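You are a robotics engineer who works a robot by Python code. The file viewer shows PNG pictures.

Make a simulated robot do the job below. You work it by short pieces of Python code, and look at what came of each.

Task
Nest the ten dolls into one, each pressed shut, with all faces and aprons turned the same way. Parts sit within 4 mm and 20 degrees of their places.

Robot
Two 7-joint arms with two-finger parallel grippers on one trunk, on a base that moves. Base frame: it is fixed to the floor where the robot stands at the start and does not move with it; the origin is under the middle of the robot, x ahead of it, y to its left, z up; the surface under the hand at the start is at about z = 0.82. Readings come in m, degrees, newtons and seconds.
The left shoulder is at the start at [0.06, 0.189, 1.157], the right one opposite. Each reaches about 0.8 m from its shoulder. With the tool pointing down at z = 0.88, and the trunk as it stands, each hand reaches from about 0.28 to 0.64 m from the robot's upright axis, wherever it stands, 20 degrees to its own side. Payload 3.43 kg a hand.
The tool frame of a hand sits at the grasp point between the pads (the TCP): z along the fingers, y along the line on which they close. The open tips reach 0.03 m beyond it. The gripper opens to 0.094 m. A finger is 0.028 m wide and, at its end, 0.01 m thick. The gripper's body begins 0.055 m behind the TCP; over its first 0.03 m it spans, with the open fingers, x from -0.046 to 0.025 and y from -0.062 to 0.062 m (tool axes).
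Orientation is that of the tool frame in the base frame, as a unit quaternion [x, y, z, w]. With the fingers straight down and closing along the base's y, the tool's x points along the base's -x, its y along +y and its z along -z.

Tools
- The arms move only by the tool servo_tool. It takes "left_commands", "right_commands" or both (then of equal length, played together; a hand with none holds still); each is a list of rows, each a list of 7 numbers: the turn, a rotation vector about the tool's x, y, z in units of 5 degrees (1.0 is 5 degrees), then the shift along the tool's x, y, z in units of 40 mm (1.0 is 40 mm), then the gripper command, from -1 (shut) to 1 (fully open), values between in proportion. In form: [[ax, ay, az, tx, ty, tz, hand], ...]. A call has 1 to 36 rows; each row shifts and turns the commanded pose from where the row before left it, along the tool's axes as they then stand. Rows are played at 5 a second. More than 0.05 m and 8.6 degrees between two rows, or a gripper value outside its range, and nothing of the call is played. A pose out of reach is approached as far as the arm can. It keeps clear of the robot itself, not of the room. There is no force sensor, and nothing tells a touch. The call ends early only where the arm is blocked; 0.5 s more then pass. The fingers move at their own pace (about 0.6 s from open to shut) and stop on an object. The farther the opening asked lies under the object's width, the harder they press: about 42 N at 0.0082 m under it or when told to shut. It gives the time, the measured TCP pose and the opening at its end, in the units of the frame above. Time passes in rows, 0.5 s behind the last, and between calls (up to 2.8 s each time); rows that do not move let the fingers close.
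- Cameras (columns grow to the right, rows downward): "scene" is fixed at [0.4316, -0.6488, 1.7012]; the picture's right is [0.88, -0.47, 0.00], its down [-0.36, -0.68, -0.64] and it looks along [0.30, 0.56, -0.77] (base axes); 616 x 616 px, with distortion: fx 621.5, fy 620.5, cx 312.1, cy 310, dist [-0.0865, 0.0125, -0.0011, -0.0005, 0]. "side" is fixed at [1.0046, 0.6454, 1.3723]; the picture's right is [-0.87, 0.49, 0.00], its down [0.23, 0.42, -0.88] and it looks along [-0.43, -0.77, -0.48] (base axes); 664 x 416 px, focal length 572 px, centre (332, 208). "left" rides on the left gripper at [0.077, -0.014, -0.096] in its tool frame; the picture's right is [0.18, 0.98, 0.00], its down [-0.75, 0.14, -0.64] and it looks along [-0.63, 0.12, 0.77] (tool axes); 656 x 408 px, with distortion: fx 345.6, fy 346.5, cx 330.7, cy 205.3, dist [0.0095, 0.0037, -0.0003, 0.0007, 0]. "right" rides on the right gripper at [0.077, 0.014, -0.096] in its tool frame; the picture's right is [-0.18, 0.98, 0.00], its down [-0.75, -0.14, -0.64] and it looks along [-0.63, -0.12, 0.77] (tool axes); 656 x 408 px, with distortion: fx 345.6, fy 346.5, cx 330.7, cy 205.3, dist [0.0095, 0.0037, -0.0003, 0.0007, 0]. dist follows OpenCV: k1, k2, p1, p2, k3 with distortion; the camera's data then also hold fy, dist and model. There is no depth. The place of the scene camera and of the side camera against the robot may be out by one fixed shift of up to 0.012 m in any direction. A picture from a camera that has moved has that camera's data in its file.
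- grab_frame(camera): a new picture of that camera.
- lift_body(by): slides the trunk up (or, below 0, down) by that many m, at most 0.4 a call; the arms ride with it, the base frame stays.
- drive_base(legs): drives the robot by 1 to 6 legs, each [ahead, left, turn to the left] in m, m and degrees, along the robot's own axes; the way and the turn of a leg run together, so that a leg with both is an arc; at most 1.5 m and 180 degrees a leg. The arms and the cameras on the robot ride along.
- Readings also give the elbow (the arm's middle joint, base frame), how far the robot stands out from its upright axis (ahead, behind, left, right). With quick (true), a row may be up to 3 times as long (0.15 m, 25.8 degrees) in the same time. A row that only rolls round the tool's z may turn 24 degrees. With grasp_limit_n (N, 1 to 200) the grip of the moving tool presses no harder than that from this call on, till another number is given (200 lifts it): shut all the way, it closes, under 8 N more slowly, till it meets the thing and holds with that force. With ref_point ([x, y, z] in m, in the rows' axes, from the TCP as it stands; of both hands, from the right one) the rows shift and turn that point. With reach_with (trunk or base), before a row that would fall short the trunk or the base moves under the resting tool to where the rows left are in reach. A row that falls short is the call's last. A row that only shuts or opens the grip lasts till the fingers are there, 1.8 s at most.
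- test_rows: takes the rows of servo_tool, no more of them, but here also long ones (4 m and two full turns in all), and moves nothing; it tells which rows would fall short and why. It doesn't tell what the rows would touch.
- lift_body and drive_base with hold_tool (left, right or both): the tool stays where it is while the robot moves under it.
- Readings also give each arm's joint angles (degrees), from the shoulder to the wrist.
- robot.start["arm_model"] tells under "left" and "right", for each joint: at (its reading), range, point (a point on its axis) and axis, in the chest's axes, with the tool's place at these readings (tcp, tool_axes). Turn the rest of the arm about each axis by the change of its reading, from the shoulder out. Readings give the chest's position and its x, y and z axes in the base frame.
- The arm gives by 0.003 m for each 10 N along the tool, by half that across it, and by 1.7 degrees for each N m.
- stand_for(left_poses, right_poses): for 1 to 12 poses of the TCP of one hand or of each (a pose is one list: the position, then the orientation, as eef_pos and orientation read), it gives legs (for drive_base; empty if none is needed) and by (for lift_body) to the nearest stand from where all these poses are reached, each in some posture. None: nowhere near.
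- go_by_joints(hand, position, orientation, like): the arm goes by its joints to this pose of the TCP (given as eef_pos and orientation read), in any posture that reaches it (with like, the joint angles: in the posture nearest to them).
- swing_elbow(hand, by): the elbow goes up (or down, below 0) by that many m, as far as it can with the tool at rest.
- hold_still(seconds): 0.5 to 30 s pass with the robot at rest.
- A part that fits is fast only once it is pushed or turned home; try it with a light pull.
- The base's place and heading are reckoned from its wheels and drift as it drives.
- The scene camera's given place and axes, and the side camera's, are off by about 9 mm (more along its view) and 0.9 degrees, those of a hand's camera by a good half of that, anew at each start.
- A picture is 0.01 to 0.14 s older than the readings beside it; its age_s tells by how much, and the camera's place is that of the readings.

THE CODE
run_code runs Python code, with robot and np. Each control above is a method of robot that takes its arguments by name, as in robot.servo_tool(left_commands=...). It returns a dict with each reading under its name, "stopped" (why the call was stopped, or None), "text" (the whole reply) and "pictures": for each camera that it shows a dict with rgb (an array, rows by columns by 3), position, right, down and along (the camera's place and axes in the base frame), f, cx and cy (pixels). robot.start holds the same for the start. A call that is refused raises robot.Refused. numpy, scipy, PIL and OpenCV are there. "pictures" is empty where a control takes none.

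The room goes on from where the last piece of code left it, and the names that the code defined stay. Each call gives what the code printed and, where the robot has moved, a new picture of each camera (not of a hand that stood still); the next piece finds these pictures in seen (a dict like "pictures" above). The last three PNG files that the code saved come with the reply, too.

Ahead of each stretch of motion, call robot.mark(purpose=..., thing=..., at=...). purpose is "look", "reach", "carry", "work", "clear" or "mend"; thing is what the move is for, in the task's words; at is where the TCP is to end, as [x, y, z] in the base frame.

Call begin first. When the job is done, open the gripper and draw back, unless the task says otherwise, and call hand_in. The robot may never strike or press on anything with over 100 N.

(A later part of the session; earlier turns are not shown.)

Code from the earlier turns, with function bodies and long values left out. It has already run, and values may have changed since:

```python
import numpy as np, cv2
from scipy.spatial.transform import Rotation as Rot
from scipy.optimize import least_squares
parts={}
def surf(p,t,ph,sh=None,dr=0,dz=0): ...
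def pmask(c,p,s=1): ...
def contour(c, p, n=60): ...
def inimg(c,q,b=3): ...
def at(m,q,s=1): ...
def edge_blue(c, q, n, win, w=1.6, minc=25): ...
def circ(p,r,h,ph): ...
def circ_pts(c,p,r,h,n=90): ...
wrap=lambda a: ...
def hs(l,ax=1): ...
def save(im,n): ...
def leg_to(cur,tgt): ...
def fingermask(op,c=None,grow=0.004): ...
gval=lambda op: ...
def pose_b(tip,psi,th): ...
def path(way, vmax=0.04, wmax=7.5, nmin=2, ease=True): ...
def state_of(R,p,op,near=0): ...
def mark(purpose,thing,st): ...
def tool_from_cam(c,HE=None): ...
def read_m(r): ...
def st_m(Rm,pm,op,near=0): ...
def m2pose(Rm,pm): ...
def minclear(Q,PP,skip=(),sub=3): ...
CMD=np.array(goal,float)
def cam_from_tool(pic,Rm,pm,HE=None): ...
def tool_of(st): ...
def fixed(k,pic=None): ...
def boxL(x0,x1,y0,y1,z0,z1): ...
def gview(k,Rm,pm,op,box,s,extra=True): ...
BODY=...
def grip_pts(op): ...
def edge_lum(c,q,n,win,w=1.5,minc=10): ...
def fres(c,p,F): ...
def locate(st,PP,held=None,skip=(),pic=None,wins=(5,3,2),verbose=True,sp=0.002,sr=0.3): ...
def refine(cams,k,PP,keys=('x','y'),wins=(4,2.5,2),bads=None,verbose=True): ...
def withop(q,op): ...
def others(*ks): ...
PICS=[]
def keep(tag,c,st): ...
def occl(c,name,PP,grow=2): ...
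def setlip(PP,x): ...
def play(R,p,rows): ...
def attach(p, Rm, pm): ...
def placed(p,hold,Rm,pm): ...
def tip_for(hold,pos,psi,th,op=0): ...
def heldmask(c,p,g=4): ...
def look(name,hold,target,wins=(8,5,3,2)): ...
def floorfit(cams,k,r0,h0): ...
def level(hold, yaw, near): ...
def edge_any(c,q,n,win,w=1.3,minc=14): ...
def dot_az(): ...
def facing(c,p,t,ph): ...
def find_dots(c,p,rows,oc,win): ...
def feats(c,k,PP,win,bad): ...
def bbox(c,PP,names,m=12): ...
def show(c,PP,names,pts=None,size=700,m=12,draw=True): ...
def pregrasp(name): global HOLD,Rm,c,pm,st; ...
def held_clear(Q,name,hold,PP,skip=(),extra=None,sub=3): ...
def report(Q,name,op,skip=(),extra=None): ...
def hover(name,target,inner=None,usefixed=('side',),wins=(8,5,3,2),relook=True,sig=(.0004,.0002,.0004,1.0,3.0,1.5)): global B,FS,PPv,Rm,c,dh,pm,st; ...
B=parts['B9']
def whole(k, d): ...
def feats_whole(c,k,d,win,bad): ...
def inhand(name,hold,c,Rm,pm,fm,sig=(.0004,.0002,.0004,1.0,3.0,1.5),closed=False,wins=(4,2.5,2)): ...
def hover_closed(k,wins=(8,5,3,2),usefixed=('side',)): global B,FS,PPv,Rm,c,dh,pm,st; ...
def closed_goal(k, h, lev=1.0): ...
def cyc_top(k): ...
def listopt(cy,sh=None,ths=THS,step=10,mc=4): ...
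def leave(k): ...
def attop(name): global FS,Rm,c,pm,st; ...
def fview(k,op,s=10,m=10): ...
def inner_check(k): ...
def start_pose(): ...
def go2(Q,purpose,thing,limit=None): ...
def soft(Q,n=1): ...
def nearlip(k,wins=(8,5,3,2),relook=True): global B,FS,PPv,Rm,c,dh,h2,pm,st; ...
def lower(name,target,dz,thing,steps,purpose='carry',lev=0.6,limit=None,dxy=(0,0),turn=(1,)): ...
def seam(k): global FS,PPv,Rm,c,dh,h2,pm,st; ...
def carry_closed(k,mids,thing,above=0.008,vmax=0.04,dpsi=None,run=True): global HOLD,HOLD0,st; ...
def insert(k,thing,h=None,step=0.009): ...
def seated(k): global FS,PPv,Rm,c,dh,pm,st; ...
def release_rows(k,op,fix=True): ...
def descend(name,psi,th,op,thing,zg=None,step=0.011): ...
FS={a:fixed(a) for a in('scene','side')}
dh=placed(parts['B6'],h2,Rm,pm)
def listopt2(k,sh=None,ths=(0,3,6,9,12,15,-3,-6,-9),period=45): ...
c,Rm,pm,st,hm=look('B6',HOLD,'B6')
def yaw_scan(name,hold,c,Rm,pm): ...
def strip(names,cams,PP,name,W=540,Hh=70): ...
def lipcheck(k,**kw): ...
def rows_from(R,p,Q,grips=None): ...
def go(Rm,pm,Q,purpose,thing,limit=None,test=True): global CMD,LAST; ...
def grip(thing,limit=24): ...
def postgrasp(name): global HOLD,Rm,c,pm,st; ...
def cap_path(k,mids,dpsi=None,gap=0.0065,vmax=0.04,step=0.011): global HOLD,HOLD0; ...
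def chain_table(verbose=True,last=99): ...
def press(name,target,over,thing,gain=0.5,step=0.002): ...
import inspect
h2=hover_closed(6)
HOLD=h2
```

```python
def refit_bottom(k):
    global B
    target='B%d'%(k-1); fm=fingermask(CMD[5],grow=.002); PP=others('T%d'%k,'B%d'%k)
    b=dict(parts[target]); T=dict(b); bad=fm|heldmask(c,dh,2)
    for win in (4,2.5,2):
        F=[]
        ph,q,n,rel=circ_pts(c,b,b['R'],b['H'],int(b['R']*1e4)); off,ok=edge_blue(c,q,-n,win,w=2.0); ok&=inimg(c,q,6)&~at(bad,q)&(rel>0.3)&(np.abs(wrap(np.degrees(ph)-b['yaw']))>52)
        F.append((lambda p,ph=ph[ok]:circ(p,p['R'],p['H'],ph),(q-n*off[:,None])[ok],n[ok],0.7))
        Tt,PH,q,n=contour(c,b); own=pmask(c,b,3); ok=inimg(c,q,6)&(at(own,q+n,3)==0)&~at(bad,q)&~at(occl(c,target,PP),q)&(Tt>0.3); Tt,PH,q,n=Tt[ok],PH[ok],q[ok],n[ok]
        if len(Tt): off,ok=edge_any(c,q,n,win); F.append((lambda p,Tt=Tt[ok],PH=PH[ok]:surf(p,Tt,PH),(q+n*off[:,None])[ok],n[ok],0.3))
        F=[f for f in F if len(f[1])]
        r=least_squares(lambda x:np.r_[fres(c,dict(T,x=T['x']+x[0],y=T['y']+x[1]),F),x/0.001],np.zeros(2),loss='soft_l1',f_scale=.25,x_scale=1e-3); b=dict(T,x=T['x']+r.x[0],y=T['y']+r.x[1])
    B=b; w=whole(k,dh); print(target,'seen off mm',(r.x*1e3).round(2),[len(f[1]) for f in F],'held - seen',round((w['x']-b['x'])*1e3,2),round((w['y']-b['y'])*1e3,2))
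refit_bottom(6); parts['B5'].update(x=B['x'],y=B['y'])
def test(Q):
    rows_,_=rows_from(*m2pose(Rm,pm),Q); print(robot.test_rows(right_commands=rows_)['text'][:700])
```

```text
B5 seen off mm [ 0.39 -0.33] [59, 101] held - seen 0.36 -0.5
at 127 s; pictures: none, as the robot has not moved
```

```python
rows,a=release_rows(6,0.047,fix=False)
leave(6)
p=parts['T5']; psi,th=-35.5,-9; op=1.5*p['R']+0.012
h=np.array([p['x'],p['y'],p['z']+p['H']+0.014,psi,th,op])
way=[a,a+[0,0,.036,0,-1,0],[0.30,-0.012,0.116,-55,1,op],[0.355,-0.007,0.098,-40,-7,op],h]
Q=np.vstack([rows,soft(path(way))]); print(len(Q),Q.round(3)); print(minclear(Q,parts,('T6',)), minclear(Q[3:],parts,('B5',)),minclear(Q[3:],parts,('B5','T6','T5')))
test(Q); print(BODY.min(0),BODY.max(0))
```

```text
11 [[  0.237  -0.051   0.065 -75.058  12.725   0.047]
 [  0.237  -0.051   0.078 -75.058  12.615   0.047]
 [  0.238  -0.05    0.104 -74.55   11.127   0.047]
 [  0.258  -0.035   0.112 -68.127   7.541   0.05 ]
 [  0.279  -0.021   0.115 -61.522   4.287   0.053]
 [  0.3    -0.012   0.116 -54.947   0.972   0.054]
 [  0.323  -0.009   0.112 -48.481  -2.551   0.054]
 [  0.348  -0.007   0.102 -41.987  -6.022   0.054]
 [  0.365  -0.008   0.088 -37.356  -8.215   0.054]
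 [  0.37   -0.009   0.081 -36.057  -8.765   0.054]
 [  0.372  -0.01    0.077 -35.5    -9.      0.054]]
(np.float64(0.016765618471400928), 'B5') (np.float64(0.02169604389936226), 'T6') (np.float64(0.028556135985578324), 'wall')
every row is in reach
[-0.046 -0.05  -0.13 ] [ 0.1    0.05  -0.055]
at 127 s; pictures: scene, side
```

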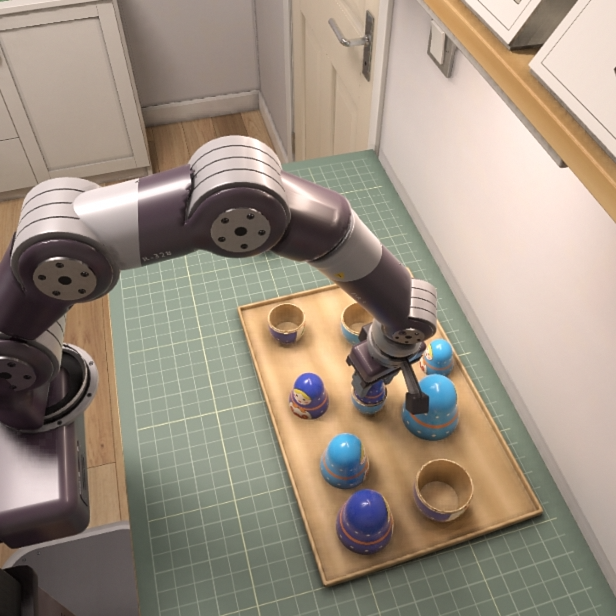

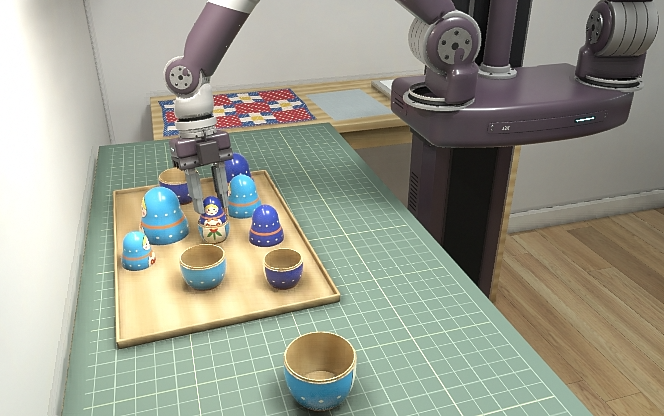

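```python
r=go(Rm,pm,Q,'reach','fifth doll top half')
```

```text
t 130.0 took 2.9 rows 11 still [0] stopped None open 0.0536 read-cmd mm [0.5 6.1 1.3] [ 0.32 -0.19] q [83.0, 57.7, 14.9, 52.2, -8.3, 48.6, -132.5] chest z 1.1582
at 130 s; pictures: scene, right, side
```

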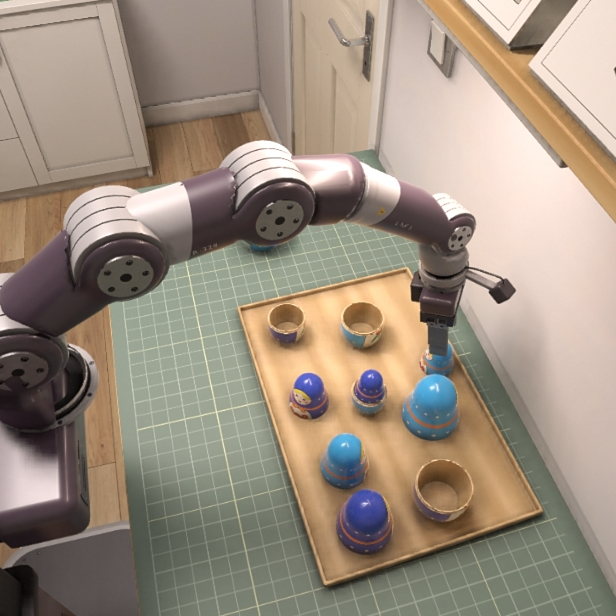

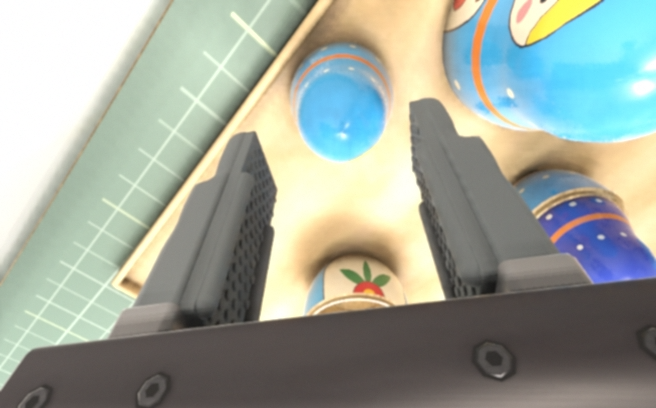

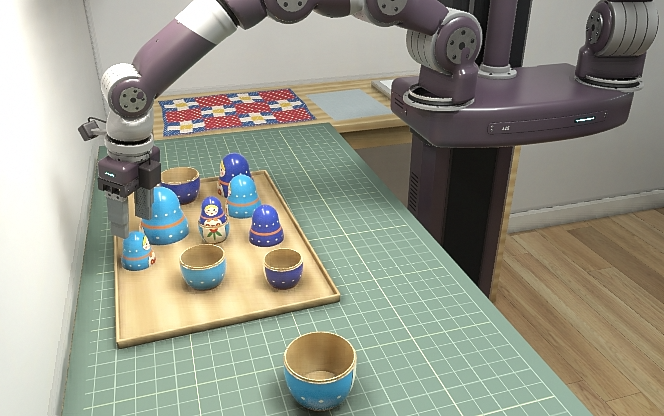

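```python
attop('T5')
strip(['T5'],[c,FS['side'],FS['scene']],parts,'b.png',540,120)
```

```text
grid 11 {'T1': (181, 0.2), 'T6': (114, 0.53), 'B3': (31, 0.21), 'B5': (37, 0.31)} 
 tip [  0.3708  -0.0085   0.0757 -35.7072  -8.7267   0.0536] off cmd mm [-0.93  1.45 -1.65] roll 0.05
T5 n 288 res 0.41 {'x': -0.63, 'y': -1.11}
yaw 168.20312827045697 dots 4 [-0.02 -0.07  1.17]
at 130 s; pictures: a.png, b.png
```

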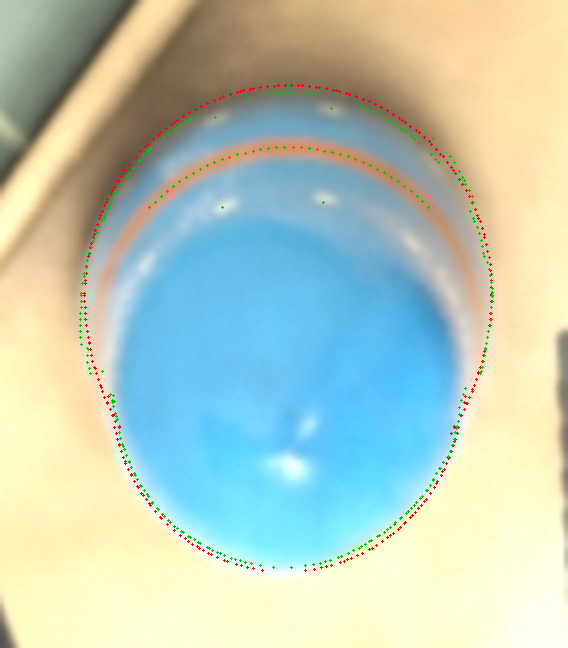

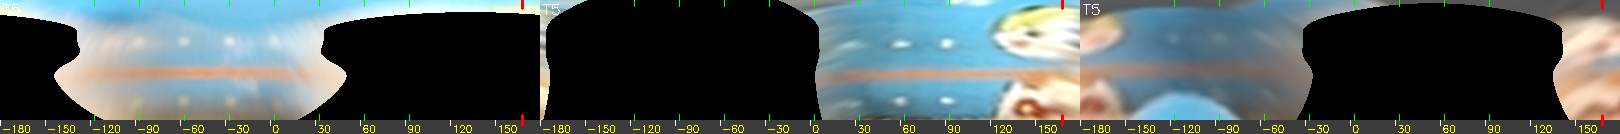

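```python
r=descend('T5',-34.8,-9,op,'fifth doll top half')
```

```text
clear (np.float64(0.021962090161942487), 'T1')
seen - chain mm [-0.5  -0.2  -1.71]
t 131.4 took 1.4 rows 6 still [] stopped None open 0.0536 read-cmd mm [2.3 4.7 4.9] [ 0.33 -0.61] q [83.5, 61.9, 15.8, 50.4, -8.9, 44.8, -133.0] chest z 1.1582
at 131 s; pictures: scene, right, side
```

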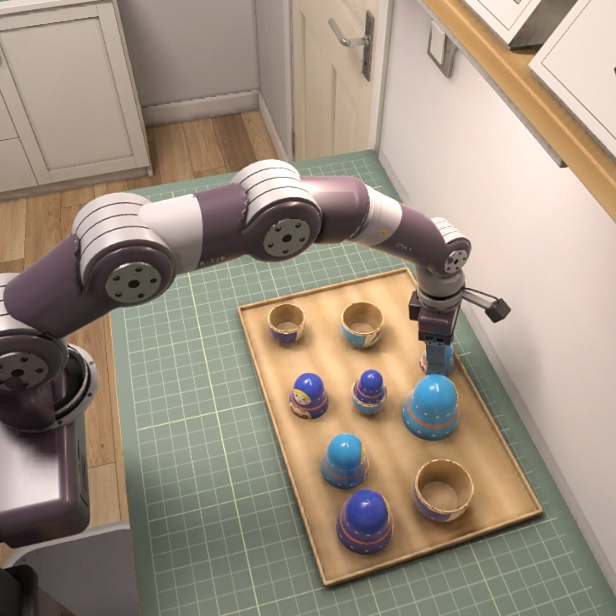

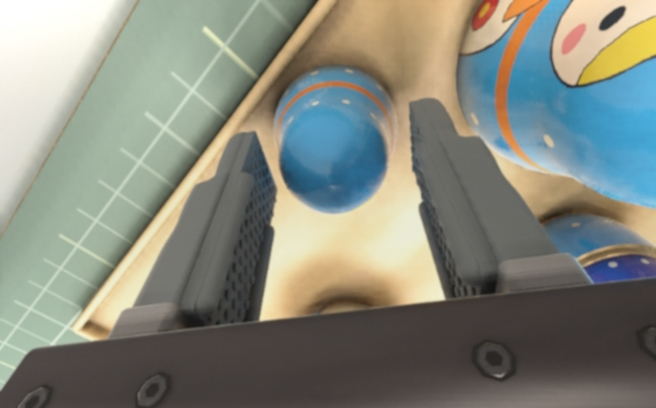

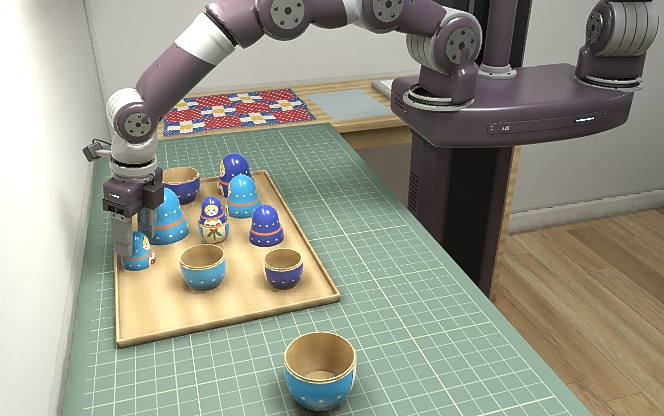

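```python
pregrasp('T5')
```

```text
grid 3 {'T1': (151, 0.36), 'T6': (26, 0.52), 'B5': (27, 0.08)} 
 tip [  0.3717  -0.0137   0.0377 -34.9974  -8.8845   0.0536] off cmd mm [ 0.7  -2.51  0.81] roll -0.02
T5 n 342 res 0.44 {'x': -0.05, 'y': -0.15}
axis in tool mm [-1.94 -1.5  29.7 ] tips at t 0.564
at 131 s; pictures: a.png
```

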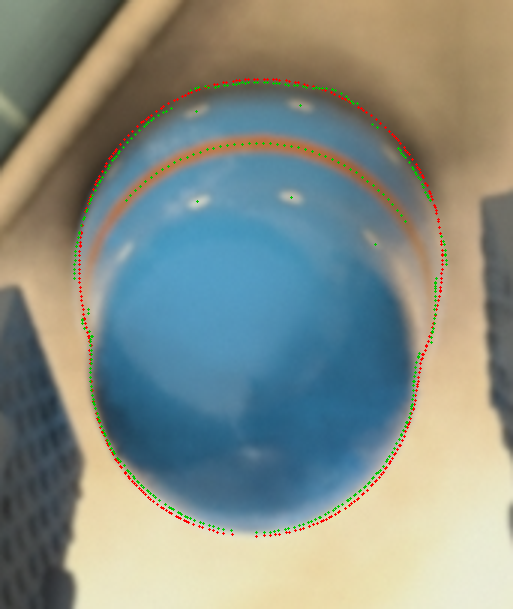

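```python
g=st+[-0.0004,0.0016,-0.001,0,0,0]
r=go(Rm,pm,np.array([g,withop(g,0)]),'reach','fifth doll top half',limit=24)
```

```text
t 132.8 took 1.4 rows 2 still [1] stopped None open 0.0397 read-cmd mm [1.8 5.4 3.9] [ 0.68 -0.47] q [83.5, 62.0, 15.7, 50.4, -8.6, 45.0, -133.1] chest z 1.1582
at 133 s; pictures: scene, right, side
```

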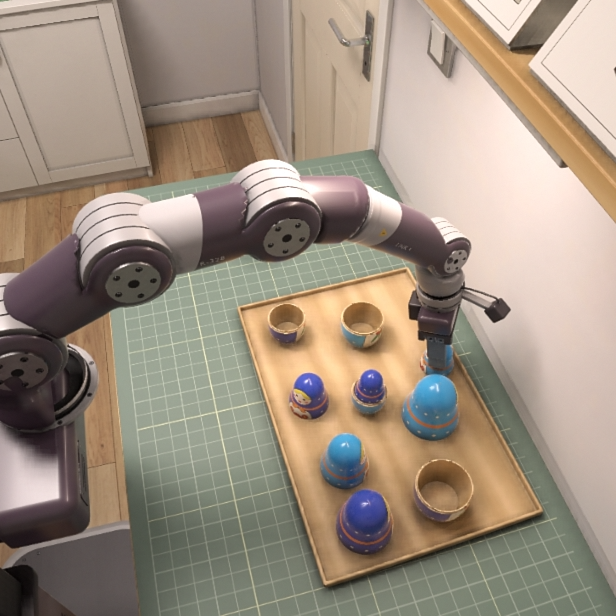

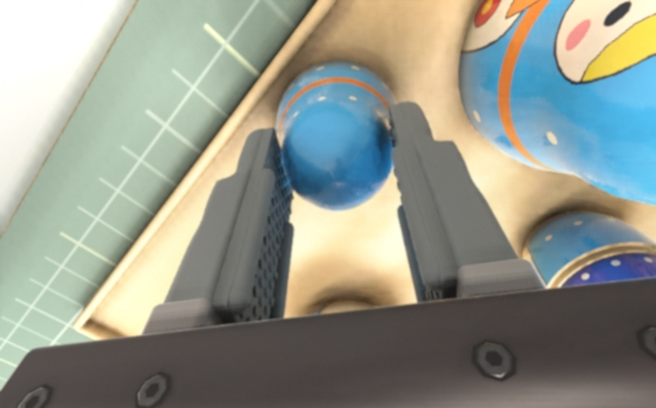

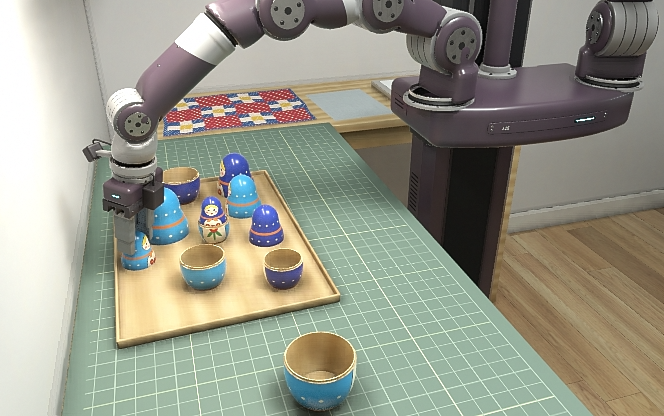

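```python
c,Rm,pm,st,_=look('T5',HOLD,'T5'); HOLD=attach(parts['T5'],Rm,pm); print(HOLD[0]*1e3)
PICS.pop()
postgrasp('T5')
Q=cap_path(5,[(0.345,-0.004,0.108,0.2),(0.275,-0.022,0.134,0.7)]); print(Q.round(3)); test(Q)
```

```text
grid 3 {'T1': (219, 0.33), 'T6': (59, 0.17), 'B5': (58, 0.21)} 
 tip [  0.3713  -0.0125   0.0373 -35.1074  -8.631    0.0397] off cmd mm [-0.06 -0.45  0.52] roll -0.2
[-5.8108 -0.7071 62.062 ]
grid 3 {'T1': (219, 0.33), 'T6': (59, 0.17), 'B5': (58, 0.21)} 
 tip [  0.3713  -0.0125   0.0373 -35.1074  -8.631    0.0397] off cmd mm [-0.06 -0.45  0.52] roll -0.2
turn-in-grip candidates [(-4, 56)]
T5 in hand: n 220 res 0.07 shift mm [0.55 0.11 0.23] turn deg [ 0.68 -3.43  3.87]
base over table mm -0.08 tilt [3.1 2. ] yaw 164.5
rows 20 hand (np.float64(0.027999429259602193), 'wall') held (np.float64(0.02813271960579225), 'T1')
base over inner top, offset, psi left [(12, 44, -21), (11, 30, -14), (9, 16, -7), (6, 5, -2), (5, 0, 0), (-5, 0, 0), (-15, 0, 0), (-26, 0, 0), (-36, 0, 0), (-40, 0, 0), (-42, 0, 0)]
[[   0.371   -0.013    0.05   -35.107   -8.631    0.   ]
 [   0.368   -0.011    0.075  -37.385   -9.046    0.   ]
 [   0.356   -0.006    0.096  -44.471  -10.126    0.   ]
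 [   0.345   -0.004    0.108  -51.614  -10.668    0.   ]
 [   0.332   -0.005    0.116  -58.783  -10.668    0.   ]
 [   0.32    -0.007    0.123  -65.951  -10.668    0.   ]
 [   0.307   -0.011    0.128  -73.12   -10.668    0.   ]
 [   0.295   -0.014    0.131  -80.288  -10.668    0.   ]
 [   0.283   -0.019    0.134  -87.457  -10.668    0.   ]
 [   0.271   -0.024    0.134  -94.625  -10.668    0.   ]
 [   0.259   -0.031    0.133 -101.794  -10.668    0.   ]
 [   0.247   -0.04     0.131 -108.962  -10.668    0.   ]
 [   0.239   -0.048    0.128 -113.98   -10.668    0.   ]
 [   0.235   -0.051    0.127 -116.346  -10.668    0.   ]
 [   0.235   -0.051    0.116 -116.346  -10.668    0.   ]
 [   0.235   -0.051    0.106 -116.346  -10.668    0.   ]
 [   0.235   -0.051    0.096 -116.346  -10.668    0.   ]
 [   0.235   -0.051    0.085 -116.346  -10.668    0.   ]
 [   0.235   -0.051    0.081 -116.346  -10.668    0.   ]
 [   0.235   -0.051    0.08  -116.346  -10.668    0.   ]]
every row is in reach
at 133 s; pictures: scene, side, a.png
```

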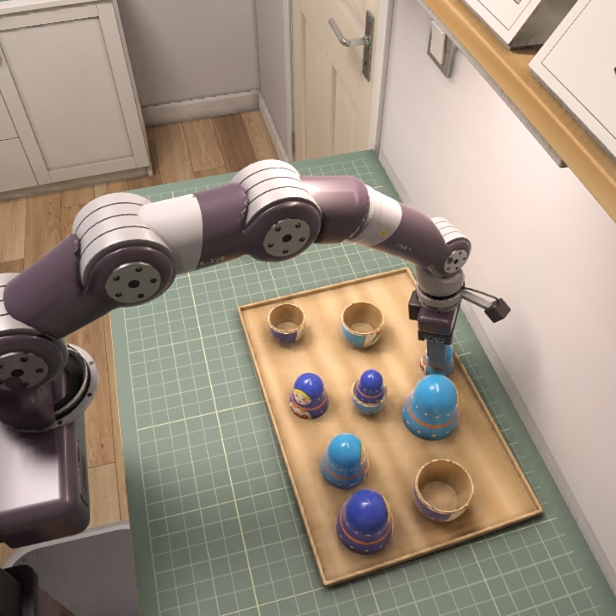

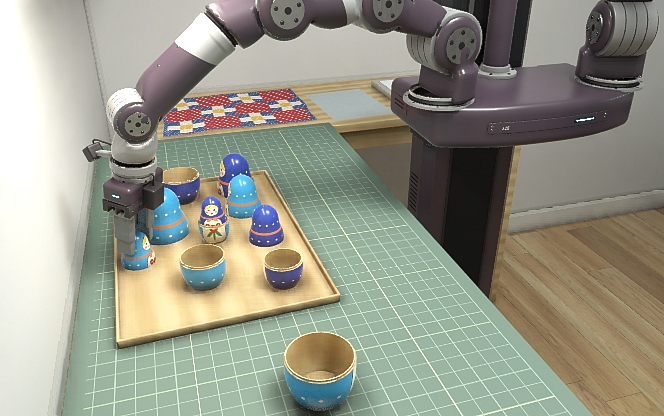

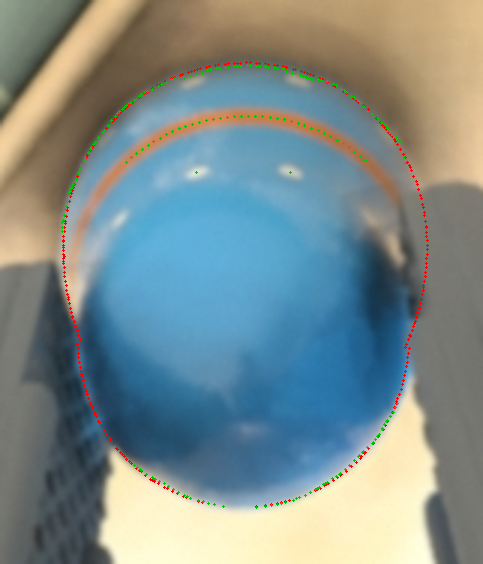

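```python
tag,cp,sp_,*_=PICS[-2]; print(tag,sp_)
Rp,pp=tool_from_cam(cp); Hp=attach(parts['T5'],Rp,pp)
hb,_=inhand('T5',Hp,cp,Rp,pp,fingermask(0.0397,grow=.002),sig=(.0006,.0003,.0003,1,1.5,3)); d=placed(parts['T5'],hb,Rp,pp); print(np.degrees([d['ax'],d['ay']]),d['yaw'],d['z'])
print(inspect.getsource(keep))
sidep=PICS[-2][3] ; print(type(PICS[-2][3]),type(PICS[-2][4]))
```

```text
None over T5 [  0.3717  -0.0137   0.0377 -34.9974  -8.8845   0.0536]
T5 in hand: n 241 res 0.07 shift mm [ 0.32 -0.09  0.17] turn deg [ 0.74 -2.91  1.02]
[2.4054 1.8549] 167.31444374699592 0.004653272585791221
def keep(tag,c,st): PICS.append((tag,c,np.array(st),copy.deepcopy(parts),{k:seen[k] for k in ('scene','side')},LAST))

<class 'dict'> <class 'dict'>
at 133 s; pictures: none, as the robot has not moved
```

```python
def inhand(name,hold,c,Rm,pm,fm,sig=(.0004,.0002,.0004,1.0,1.5,1.5),closed=False,wins=(4,2.5,2)):
    piv=np.array([hold[0][0]+hold[1][0,2]*(0.03-hold[0][2])/hold[1][2,2],0,0.03]); sig=np.r_[np.array(sig)*[1,1,1,np.pi/180,np.pi/180,np.pi/180],1.0]
    def mk(x):
        Rr=Rot.from_rotvec(x[3:6]).as_matrix(); return (piv+x[:3]+Rr@(hold[0]-piv),Rr@hold[1])
    x=np.zeros(7)
    for win in wins:
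        d=placed(parts[name],mk(x),Rm,pm); F=feats_whole(c,int(name[1:]),d,win,fm) if closed else feats(c,name,{name:d},win,fm)
        wo=np.concatenate([np.full(len(a[1]),a[3] if a[3] in(0.4,0.3) else 0.) for a in F])
        def f(x):
            e=fres(c,placed(parts[name],mk(x),Rm,pm),F)-wo*x[6]; e=np.sign(e)*np.sqrt(2*.04*(np.sqrt(1+e*e/.04)-1)); return np.r_[e*min(1,np.sqrt(60/len(e))),x/sig*.45]
        r=least_squares(f,x,x_scale=sig); x=r.x
    print(name,'in hand: n',len(r.fun)-7,'res',np.median(np.abs(r.fun[:-7])).round(2),'shift mm',(x[:3]*1e3).round(2),'turn deg',np.degrees(x[3:6]).round(2),'inset px',x[6].round(2))
    return mk(x),np.vstack([a[1] for a in F])
hb,_=inhand('T5',Hp,cp,Rp,pp,fingermask(0.0397,grow=.002),sig=(.0006,.0003,.0003,1,1.5,3)); d=placed(parts['T5'],hb,Rp,pp); print(np.degrees([d['ax'],d['ay']]),d['yaw'],d['z'])
H1=attach(parts['T5'],Rm,pm); H1=(H1[0]*[1,0,1],H1[1])
hb2,_=inhand('T5',H1,c,Rm,pm,fingermask(0.0397,grow=.002),sig=(.0006,.0003,.0003,1,1.5,3)); d=placed(parts['T5'],hb2,Rm,pm); print(np.degrees([d['ax'],d['ay']]),d['yaw'],d['z'])
f0=fixed('side',PICS[-2][4]['side']); f1=fixed('side')
save(hs([show(f,parts,['T5'],size=600,m=5,draw=False) for f in (f0,f1)]),'a.png')
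```

```text
T5 in hand: n 239 res 0.06 shift mm [-0.06  0.01  0.1 ] turn deg [ 0.27 -0.    0.89] inset px 1.15
[ 0.3323 -0.2317] 167.36914507902569 0.00460333353979149
T5 in hand: n 234 res 0.07 shift mm [0.14 0.17 0.17] turn deg [ 0.26 -0.09  3.59] inset px 1.25
[ 0.7028 -0.3941] 164.6928759184247 0.004557670483015933
at 133 s; pictures: a.png
```

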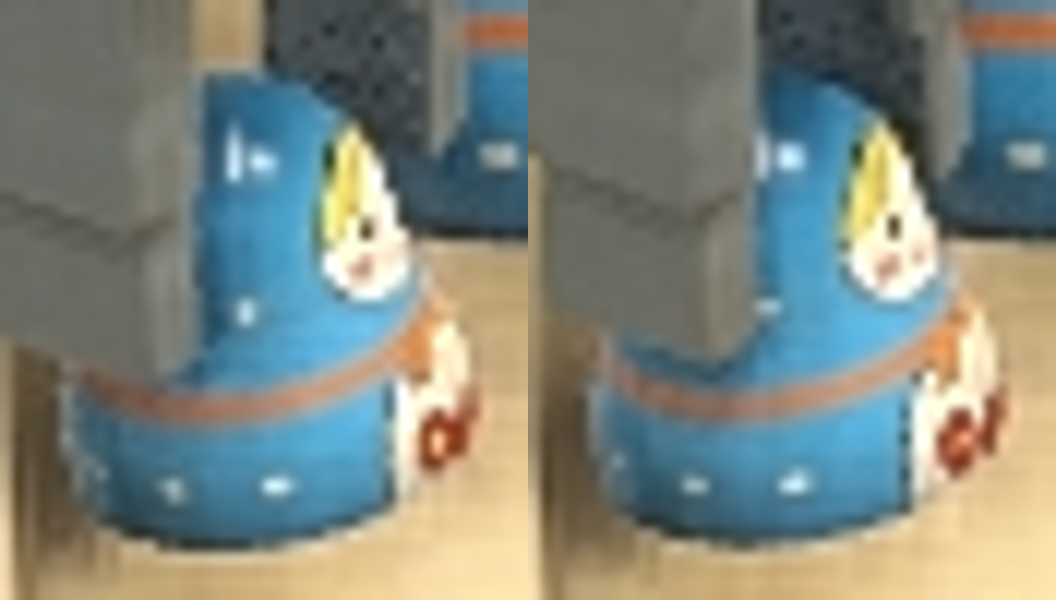

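```python
HOLD=hb2
Q=cap_path(5,[(0.345,-0.004,0.108,0.2),(0.275,-0.022,0.134,0.7)]); print(Q[-1])
r=go2(Q,'carry','fifth doll top half')
```

```text
rows 20 hand (np.float64(0.027999429259602193), 'wall') held (np.float64(0.027605239776650862), 'T1')
base over inner top, offset, psi left [(12, 44, -21), (11, 30, -14), (9, 15, -7), (6, 5, -2), (5, 0, 0), (-5, 0, 0), (-15, 0, 0), (-26, 0, 0), (-36, 0, 0), (-40, 0, 0), (-42, 0, 0)]
[   0.2358   -0.0512    0.0796 -116.678    -8.6796    0.    ]
seen - chain mm [ 0.3  -2.78  0.37]
t 137.1 took 4.3 rows 20 still [] stopped None open 0.0397 read-cmd mm [2.9 5.1 1.5] [ 0.85 -0.08] q [85.7, 35.1, 29.5, 77.0, -11.7, 42.7, -50.8] chest z 1.1582
at 137 s; pictures: scene, right, side
```

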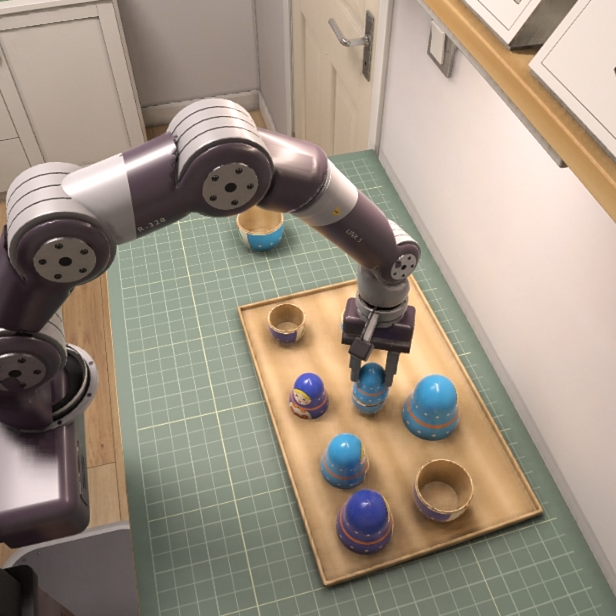

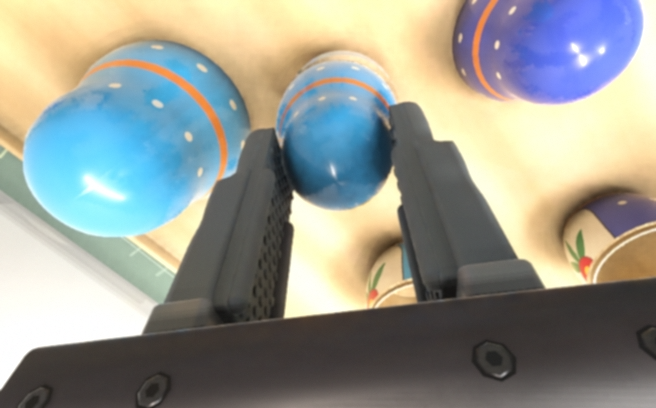

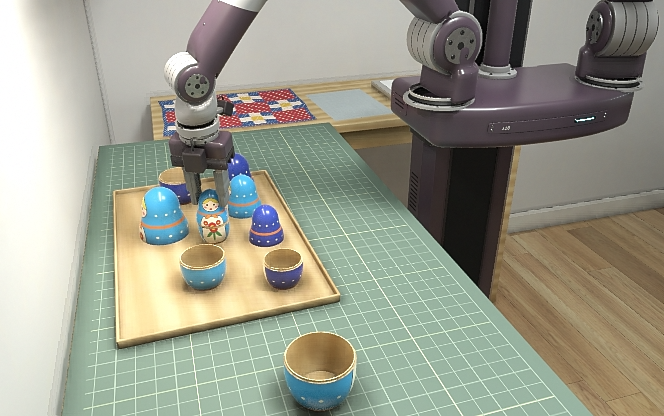

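```python
lipcheck(5)
```

```text
grid 0 {'T1': (420, 0.29), 'T4': (270, 0.16), 'B3': (17, 0.19), 'B4': (40, 0.32)} 
 tip [   0.2373   -0.0513    0.0804 -116.03     -9.062     0.0397] off cmd mm [ 1.49 -0.09  0.77] roll -0.19
T5 in hand: n 241 res 0.04 shift mm [-0.11  0.05  0.08] turn deg [ 0.34 -0.27  0.19] inset px 1.15
B5 seen off mm [-0.43 -0.49] [97]
 held - target mm 1.73 -0.17 base above shoulder 7.17 tilt [-0.6 -1. ] yaws 83.6 83
turn-in-grip candidates [(0, 52), (11, 3), (-20, 2)]
at 137 s; pictures: a.png, b.png
```

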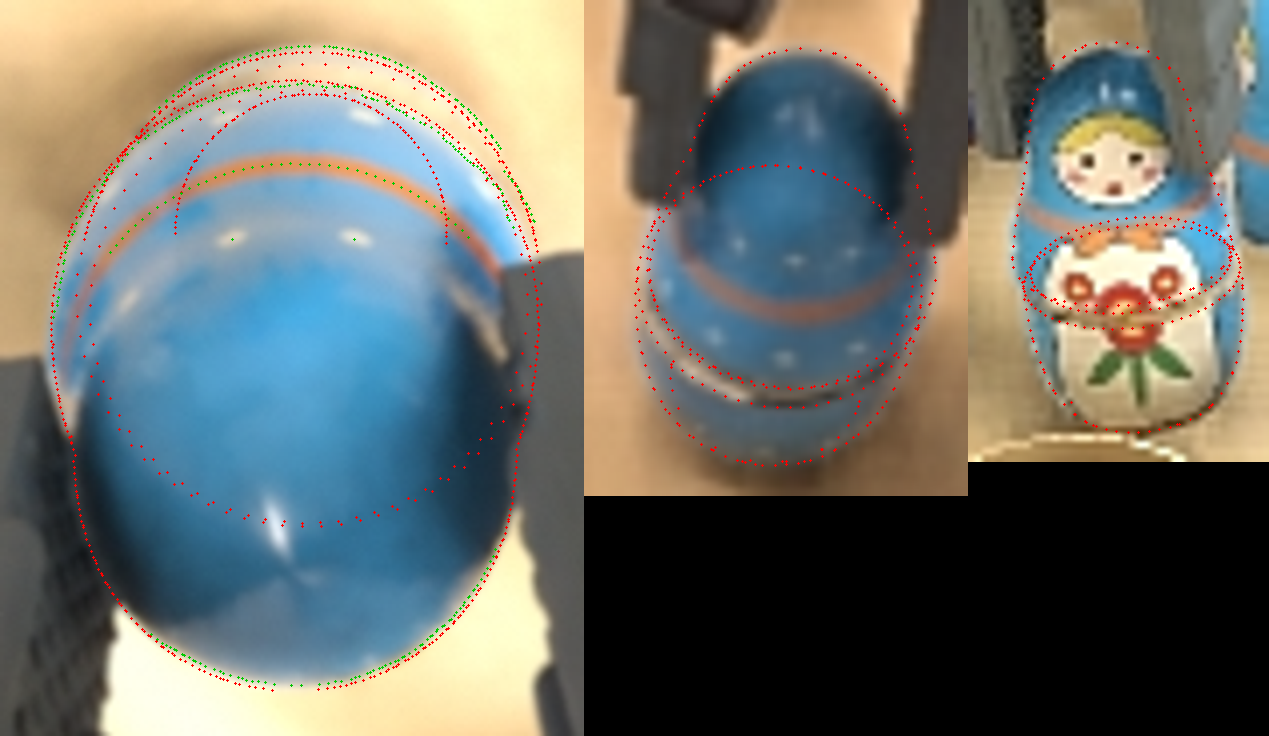

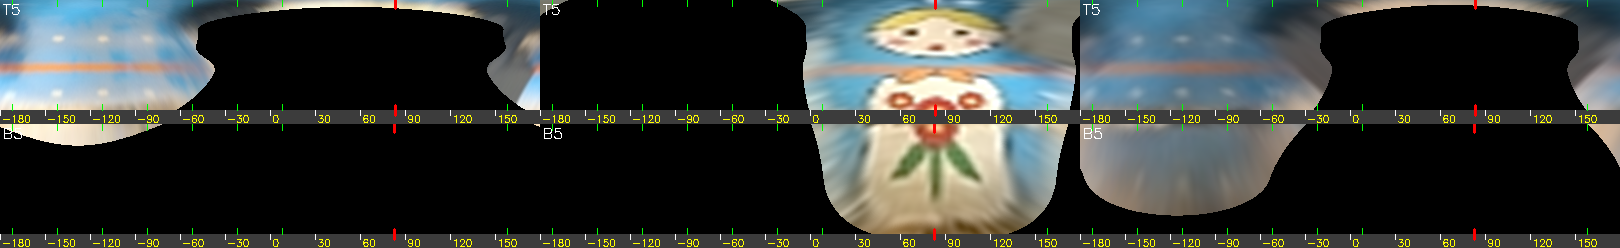

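```python
HOLD=h2; parts['B5'].update(x=(parts['B5']['x']+B['x'])/2,y=(parts['B5']['y']+B['y'])/2)
r=lower('T5','B5',0.0047,'fifth doll top half',(.5,0))
```

```text
goal [   0.2355   -0.0515    0.0779 -116.4797   -9.0114    0.    ] move mm [-1.87 -0.14 -2.47]
seen - chain mm [ 1.51 -0.3   1.19]
t 138.0 took 0.9 rows 2 still [] stopped None open 0.0397 read-cmd mm [1.9 3.8 0.6] [0.05 0.09] q [85.8, 35.4, 29.6, 77.0, -11.8, 42.5, -50.3] chest z 1.1582
at 138 s; pictures: scene, side
```

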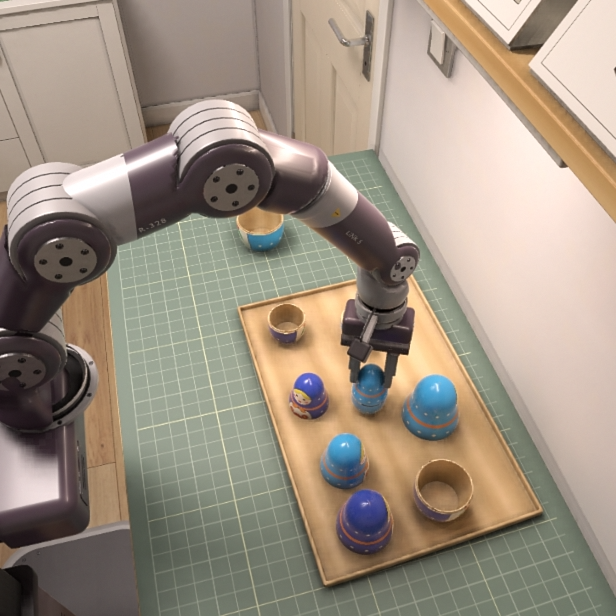

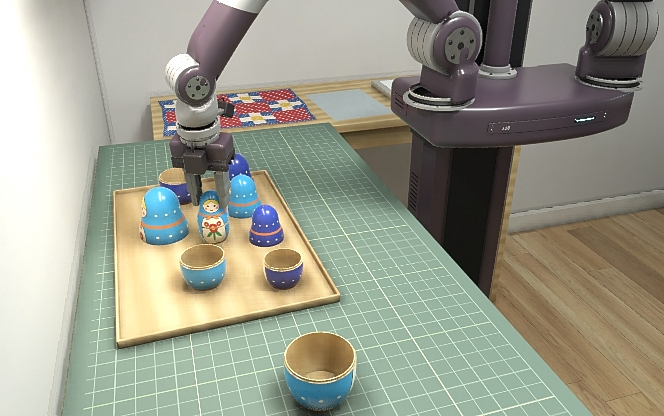

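```python
print(np.abs(seen['right']['rgb'].astype(int)-c.img.astype(int)).mean(), seen['right'].get('age_s'))
nearlip(5)
```

```text
5.863256964371114 0.023
grid 0 {'T1': (420, 0.27), 'T4': (271, 0.15), 'B3': (13, 0.12), 'B4': (36, 0.34)} 
 tip [   0.2363   -0.0519    0.0776 -116.471    -9.1923    0.0397] off cmd mm [ 0.87 -0.41 -0.34] roll -0.08
T5 in hand: n 229 res 0.08 shift mm [-0.2   0.04  0.26] turn deg [0.18 0.77 0.26] inset px 1.1
B5 seen off mm [-0.33 -0.22] [55]
 held - target mm 0.57 -0.96 base above shoulder 4.17 tilt [-1.5 -0.3] yaws 83.1 83
at 138 s; pictures: a.png, b.png
```

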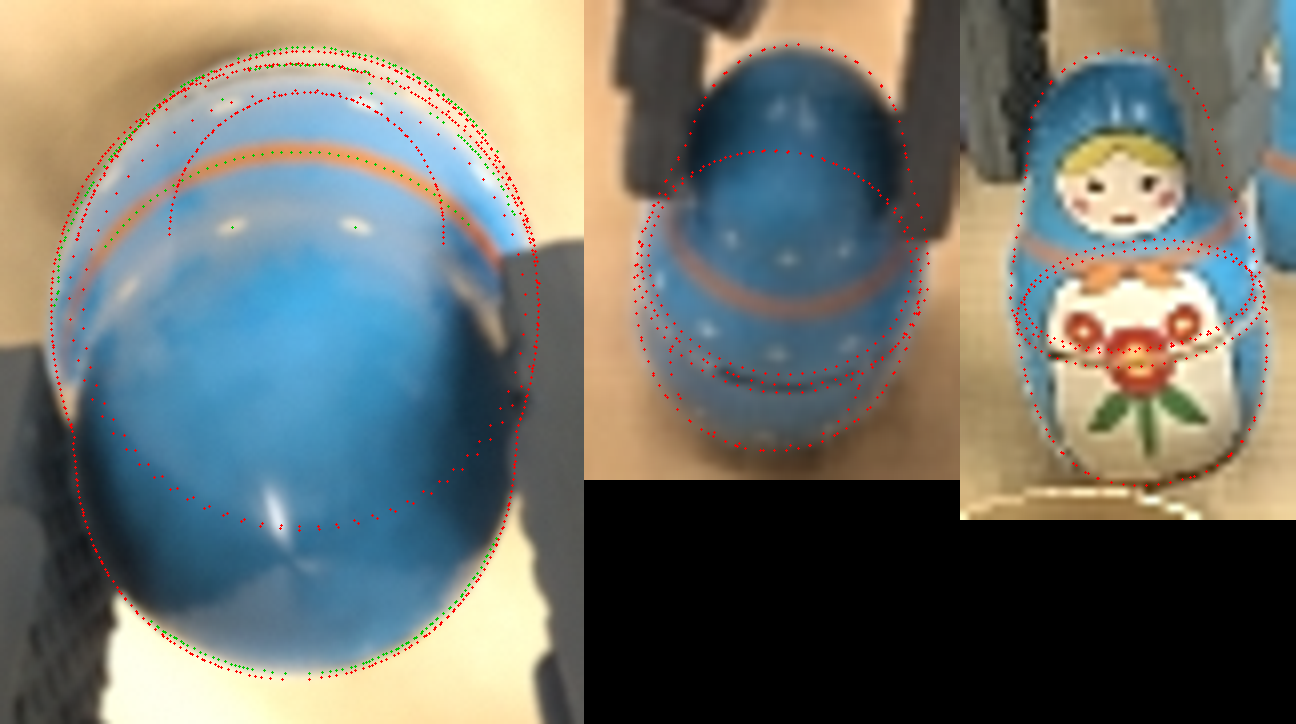

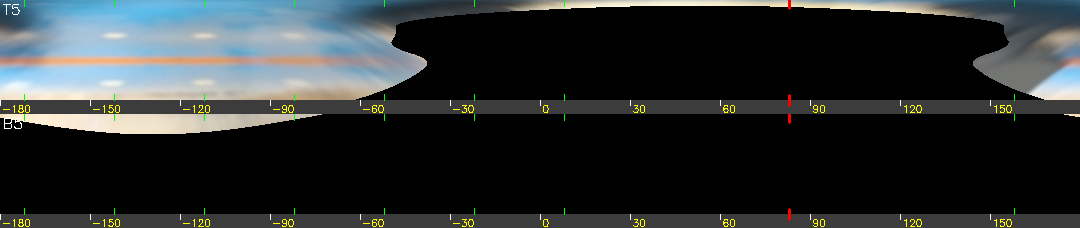

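```python
HOLD=((h2[0]+HOLD[0])/2,HOLD[1])
r=press('T5','B5',0.004,'fifth doll',gain=0.6)
```

```text
goal [   0.2359   -0.0514    0.0693 -116.471    -9.1923    0.    ] drop mm 8.3 xy mm [-0.4   0.43]
t 139.3 took 1.3 rows 6 still [] stopped None open 0.0393 read-cmd mm [-0.6  4.2  7.1] [0.05 0.43] q [85.7, 36.2, 29.5, 76.4, -11.5, 42.5, -50.4] chest z 1.1578
at 139 s; pictures: scene, side
```

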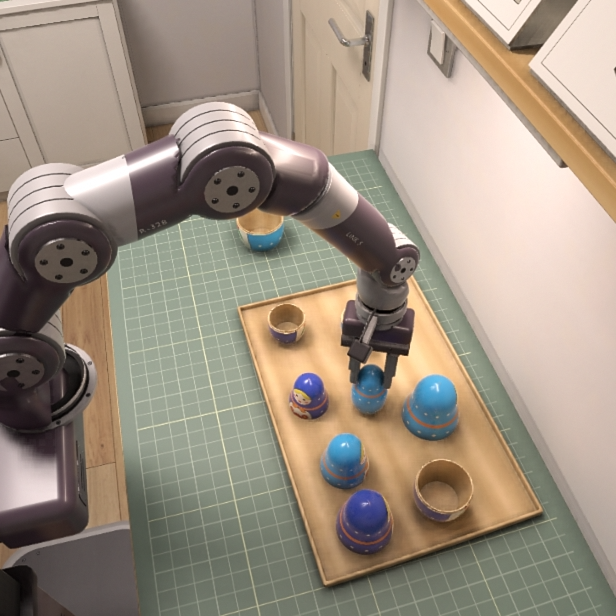

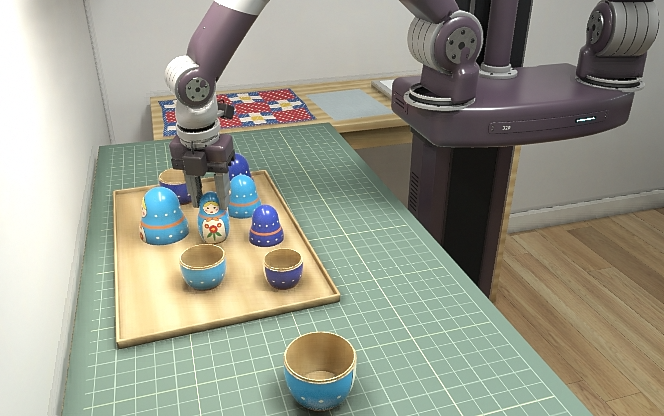

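```python
seam(5)
```

```text
grid 0 {'T1': (441, 0.25), 'T4': (249, 0.16), 'B3': (11, 0.19), 'B4': (34, 0.32)} 
 tip [   0.2366   -0.0508    0.0749 -116.4323   -9.0678    0.0393] off cmd mm [0.67 0.62 2.59] roll 0.07
T5 in hand: n 359 res 0.05 shift mm [-0.21  0.03  0.22] turn deg [-0.99  1.97 -0.17] inset px 0.61
 arm gave mm 5.6 held - target mm -0.03 -0.17 base above shoulder 1.36 tilt [-1.8  1. ] yaws 83.2 83
at 139 s; pictures: a.png
```

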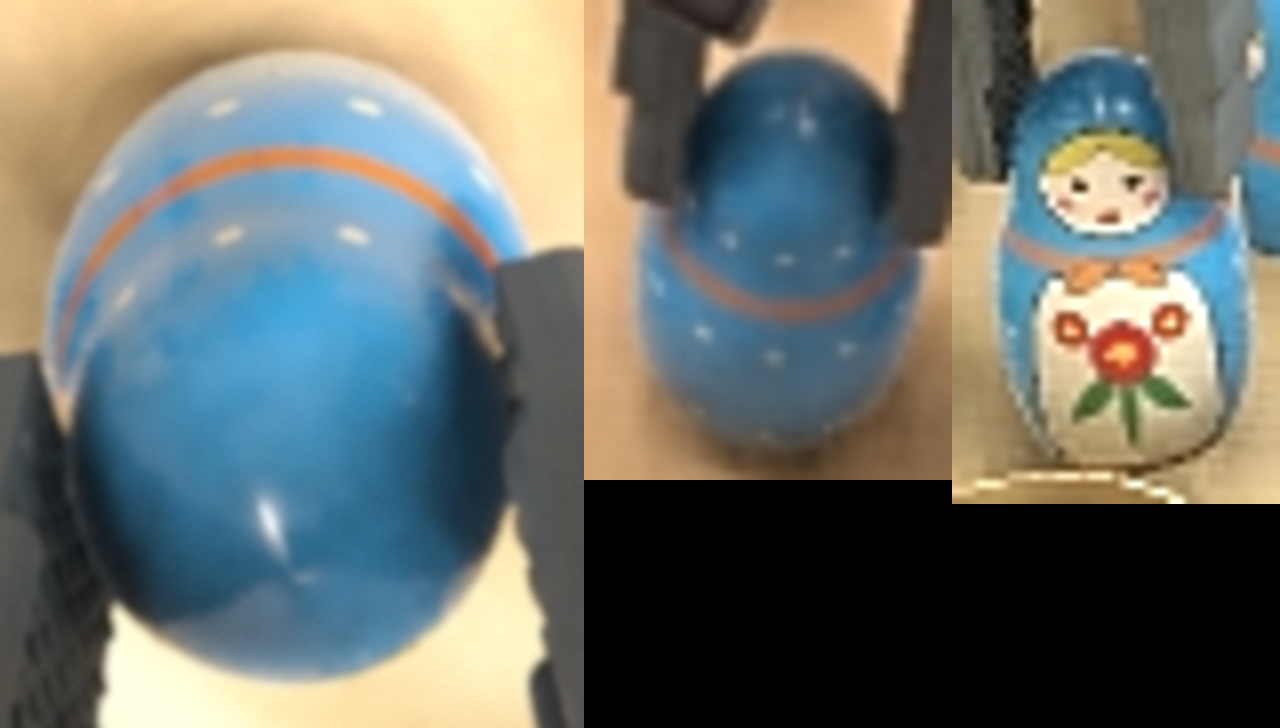

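```python
HOLD=(HOLD[0]-HOLD[1][:,2]*0.0014,HOLD[1]); HOLD0=HOLD
d=placed(parts['T5'],HOLD,Rm,pm); print([(d[a]-parts['B5'][a])*1e3 for a in 'xyz'],parts['B5']['H'],np.degrees([d['ax'],d['ay']]))
Q=carry_closed(5,[(0.203,0.035,0.138,0.5)],'fifth doll',run=False); print(Q.round(3)); test(Q)
```

```text
[np.float64(0.9510946324226832), np.float64(0.4049760581852427), np.float64(35.924121141295345)] 0.03573094564297437 [-0.4793 -0.7643]
rows 21 hand (np.float64(0.03728941767246404), 'T1') held (np.float64(0.0060759489094652855), 'B4')
[[   0.237   -0.051    0.078 -116.432   -9.068    0.   ]
 [   0.237   -0.051    0.087 -116.432   -9.068    0.   ]
 [   0.237   -0.051    0.114 -116.432   -9.068    0.   ]
 [   0.234   -0.044    0.132 -120.941   -9.068    0.   ]
 [   0.23    -0.033    0.134 -127.996   -9.068    0.   ]
 [   0.226   -0.022    0.135 -135.051   -9.068    0.   ]
 [   0.222   -0.011    0.136 -142.106   -9.068    0.   ]
 [   0.218   -0.       0.137 -149.162   -9.068    0.   ]
 [   0.214    0.011    0.138 -156.217   -9.068    0.   ]
 [   0.209    0.022    0.138 -163.272   -9.068    0.   ]
 [   0.204    0.033    0.138 -170.327   -9.068    0.   ]
 [   0.198    0.044    0.138 -177.382   -9.068    0.   ]
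 [   0.192    0.055    0.137 -184.437   -9.068    0.   ]
 [   0.186    0.066    0.137 -191.492   -9.068    0.   ]
 [   0.179    0.077    0.136 -198.548   -9.068    0.   ]
 [   0.171    0.088    0.134 -205.603   -9.068    0.   ]
 [   0.164    0.099    0.132 -212.658   -9.068    0.   ]
 [   0.155    0.11     0.13  -219.713   -9.068    0.   ]
 [   0.149    0.118    0.128 -224.652   -9.068    0.   ]
 [   0.147    0.12     0.128 -226.281   -9.068    0.   ]
 [   0.147    0.121    0.127 -226.98    -9.068    0.   ]]
every row is in reach
at 139 s; pictures: scene, side
```

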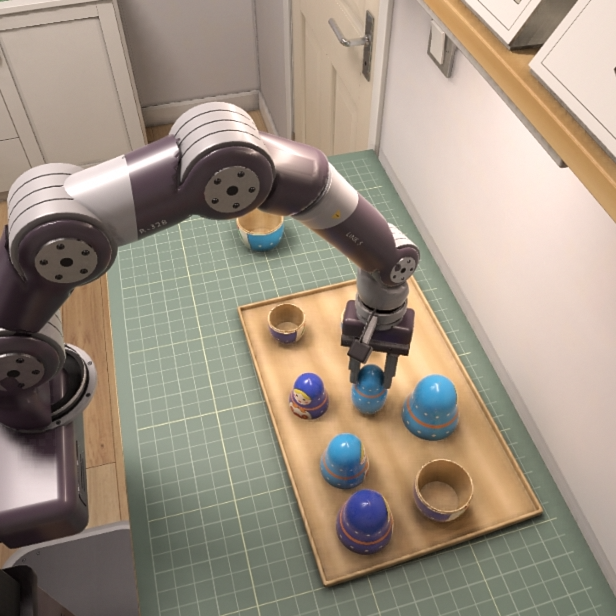

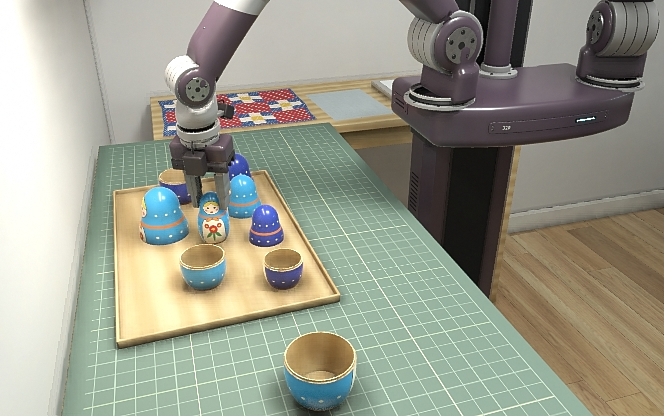

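```python
r=carry_closed(5,[(0.203,0.035,0.138,0.5)],'fifth doll')
```

```text
rows 21 hand (np.float64(0.03728941767246404), 'T1') held (np.float64(0.0060759489094652855), 'B4')
chain start [ 0.2344 -0.051   0.0692] cmd [ 0.2359 -0.0514  0.0693]
t 143.8 took 4.5 rows 21 still [] stopped None open 0.0393 read-cmd mm [1.6 3.7 0.6] [0.5  0.57] q [68.3, 20.3, 32.1, 90.9, 12.6, 40.2, 58.7] chest z 1.1564
at 144 s; pictures: scene, right, side
```

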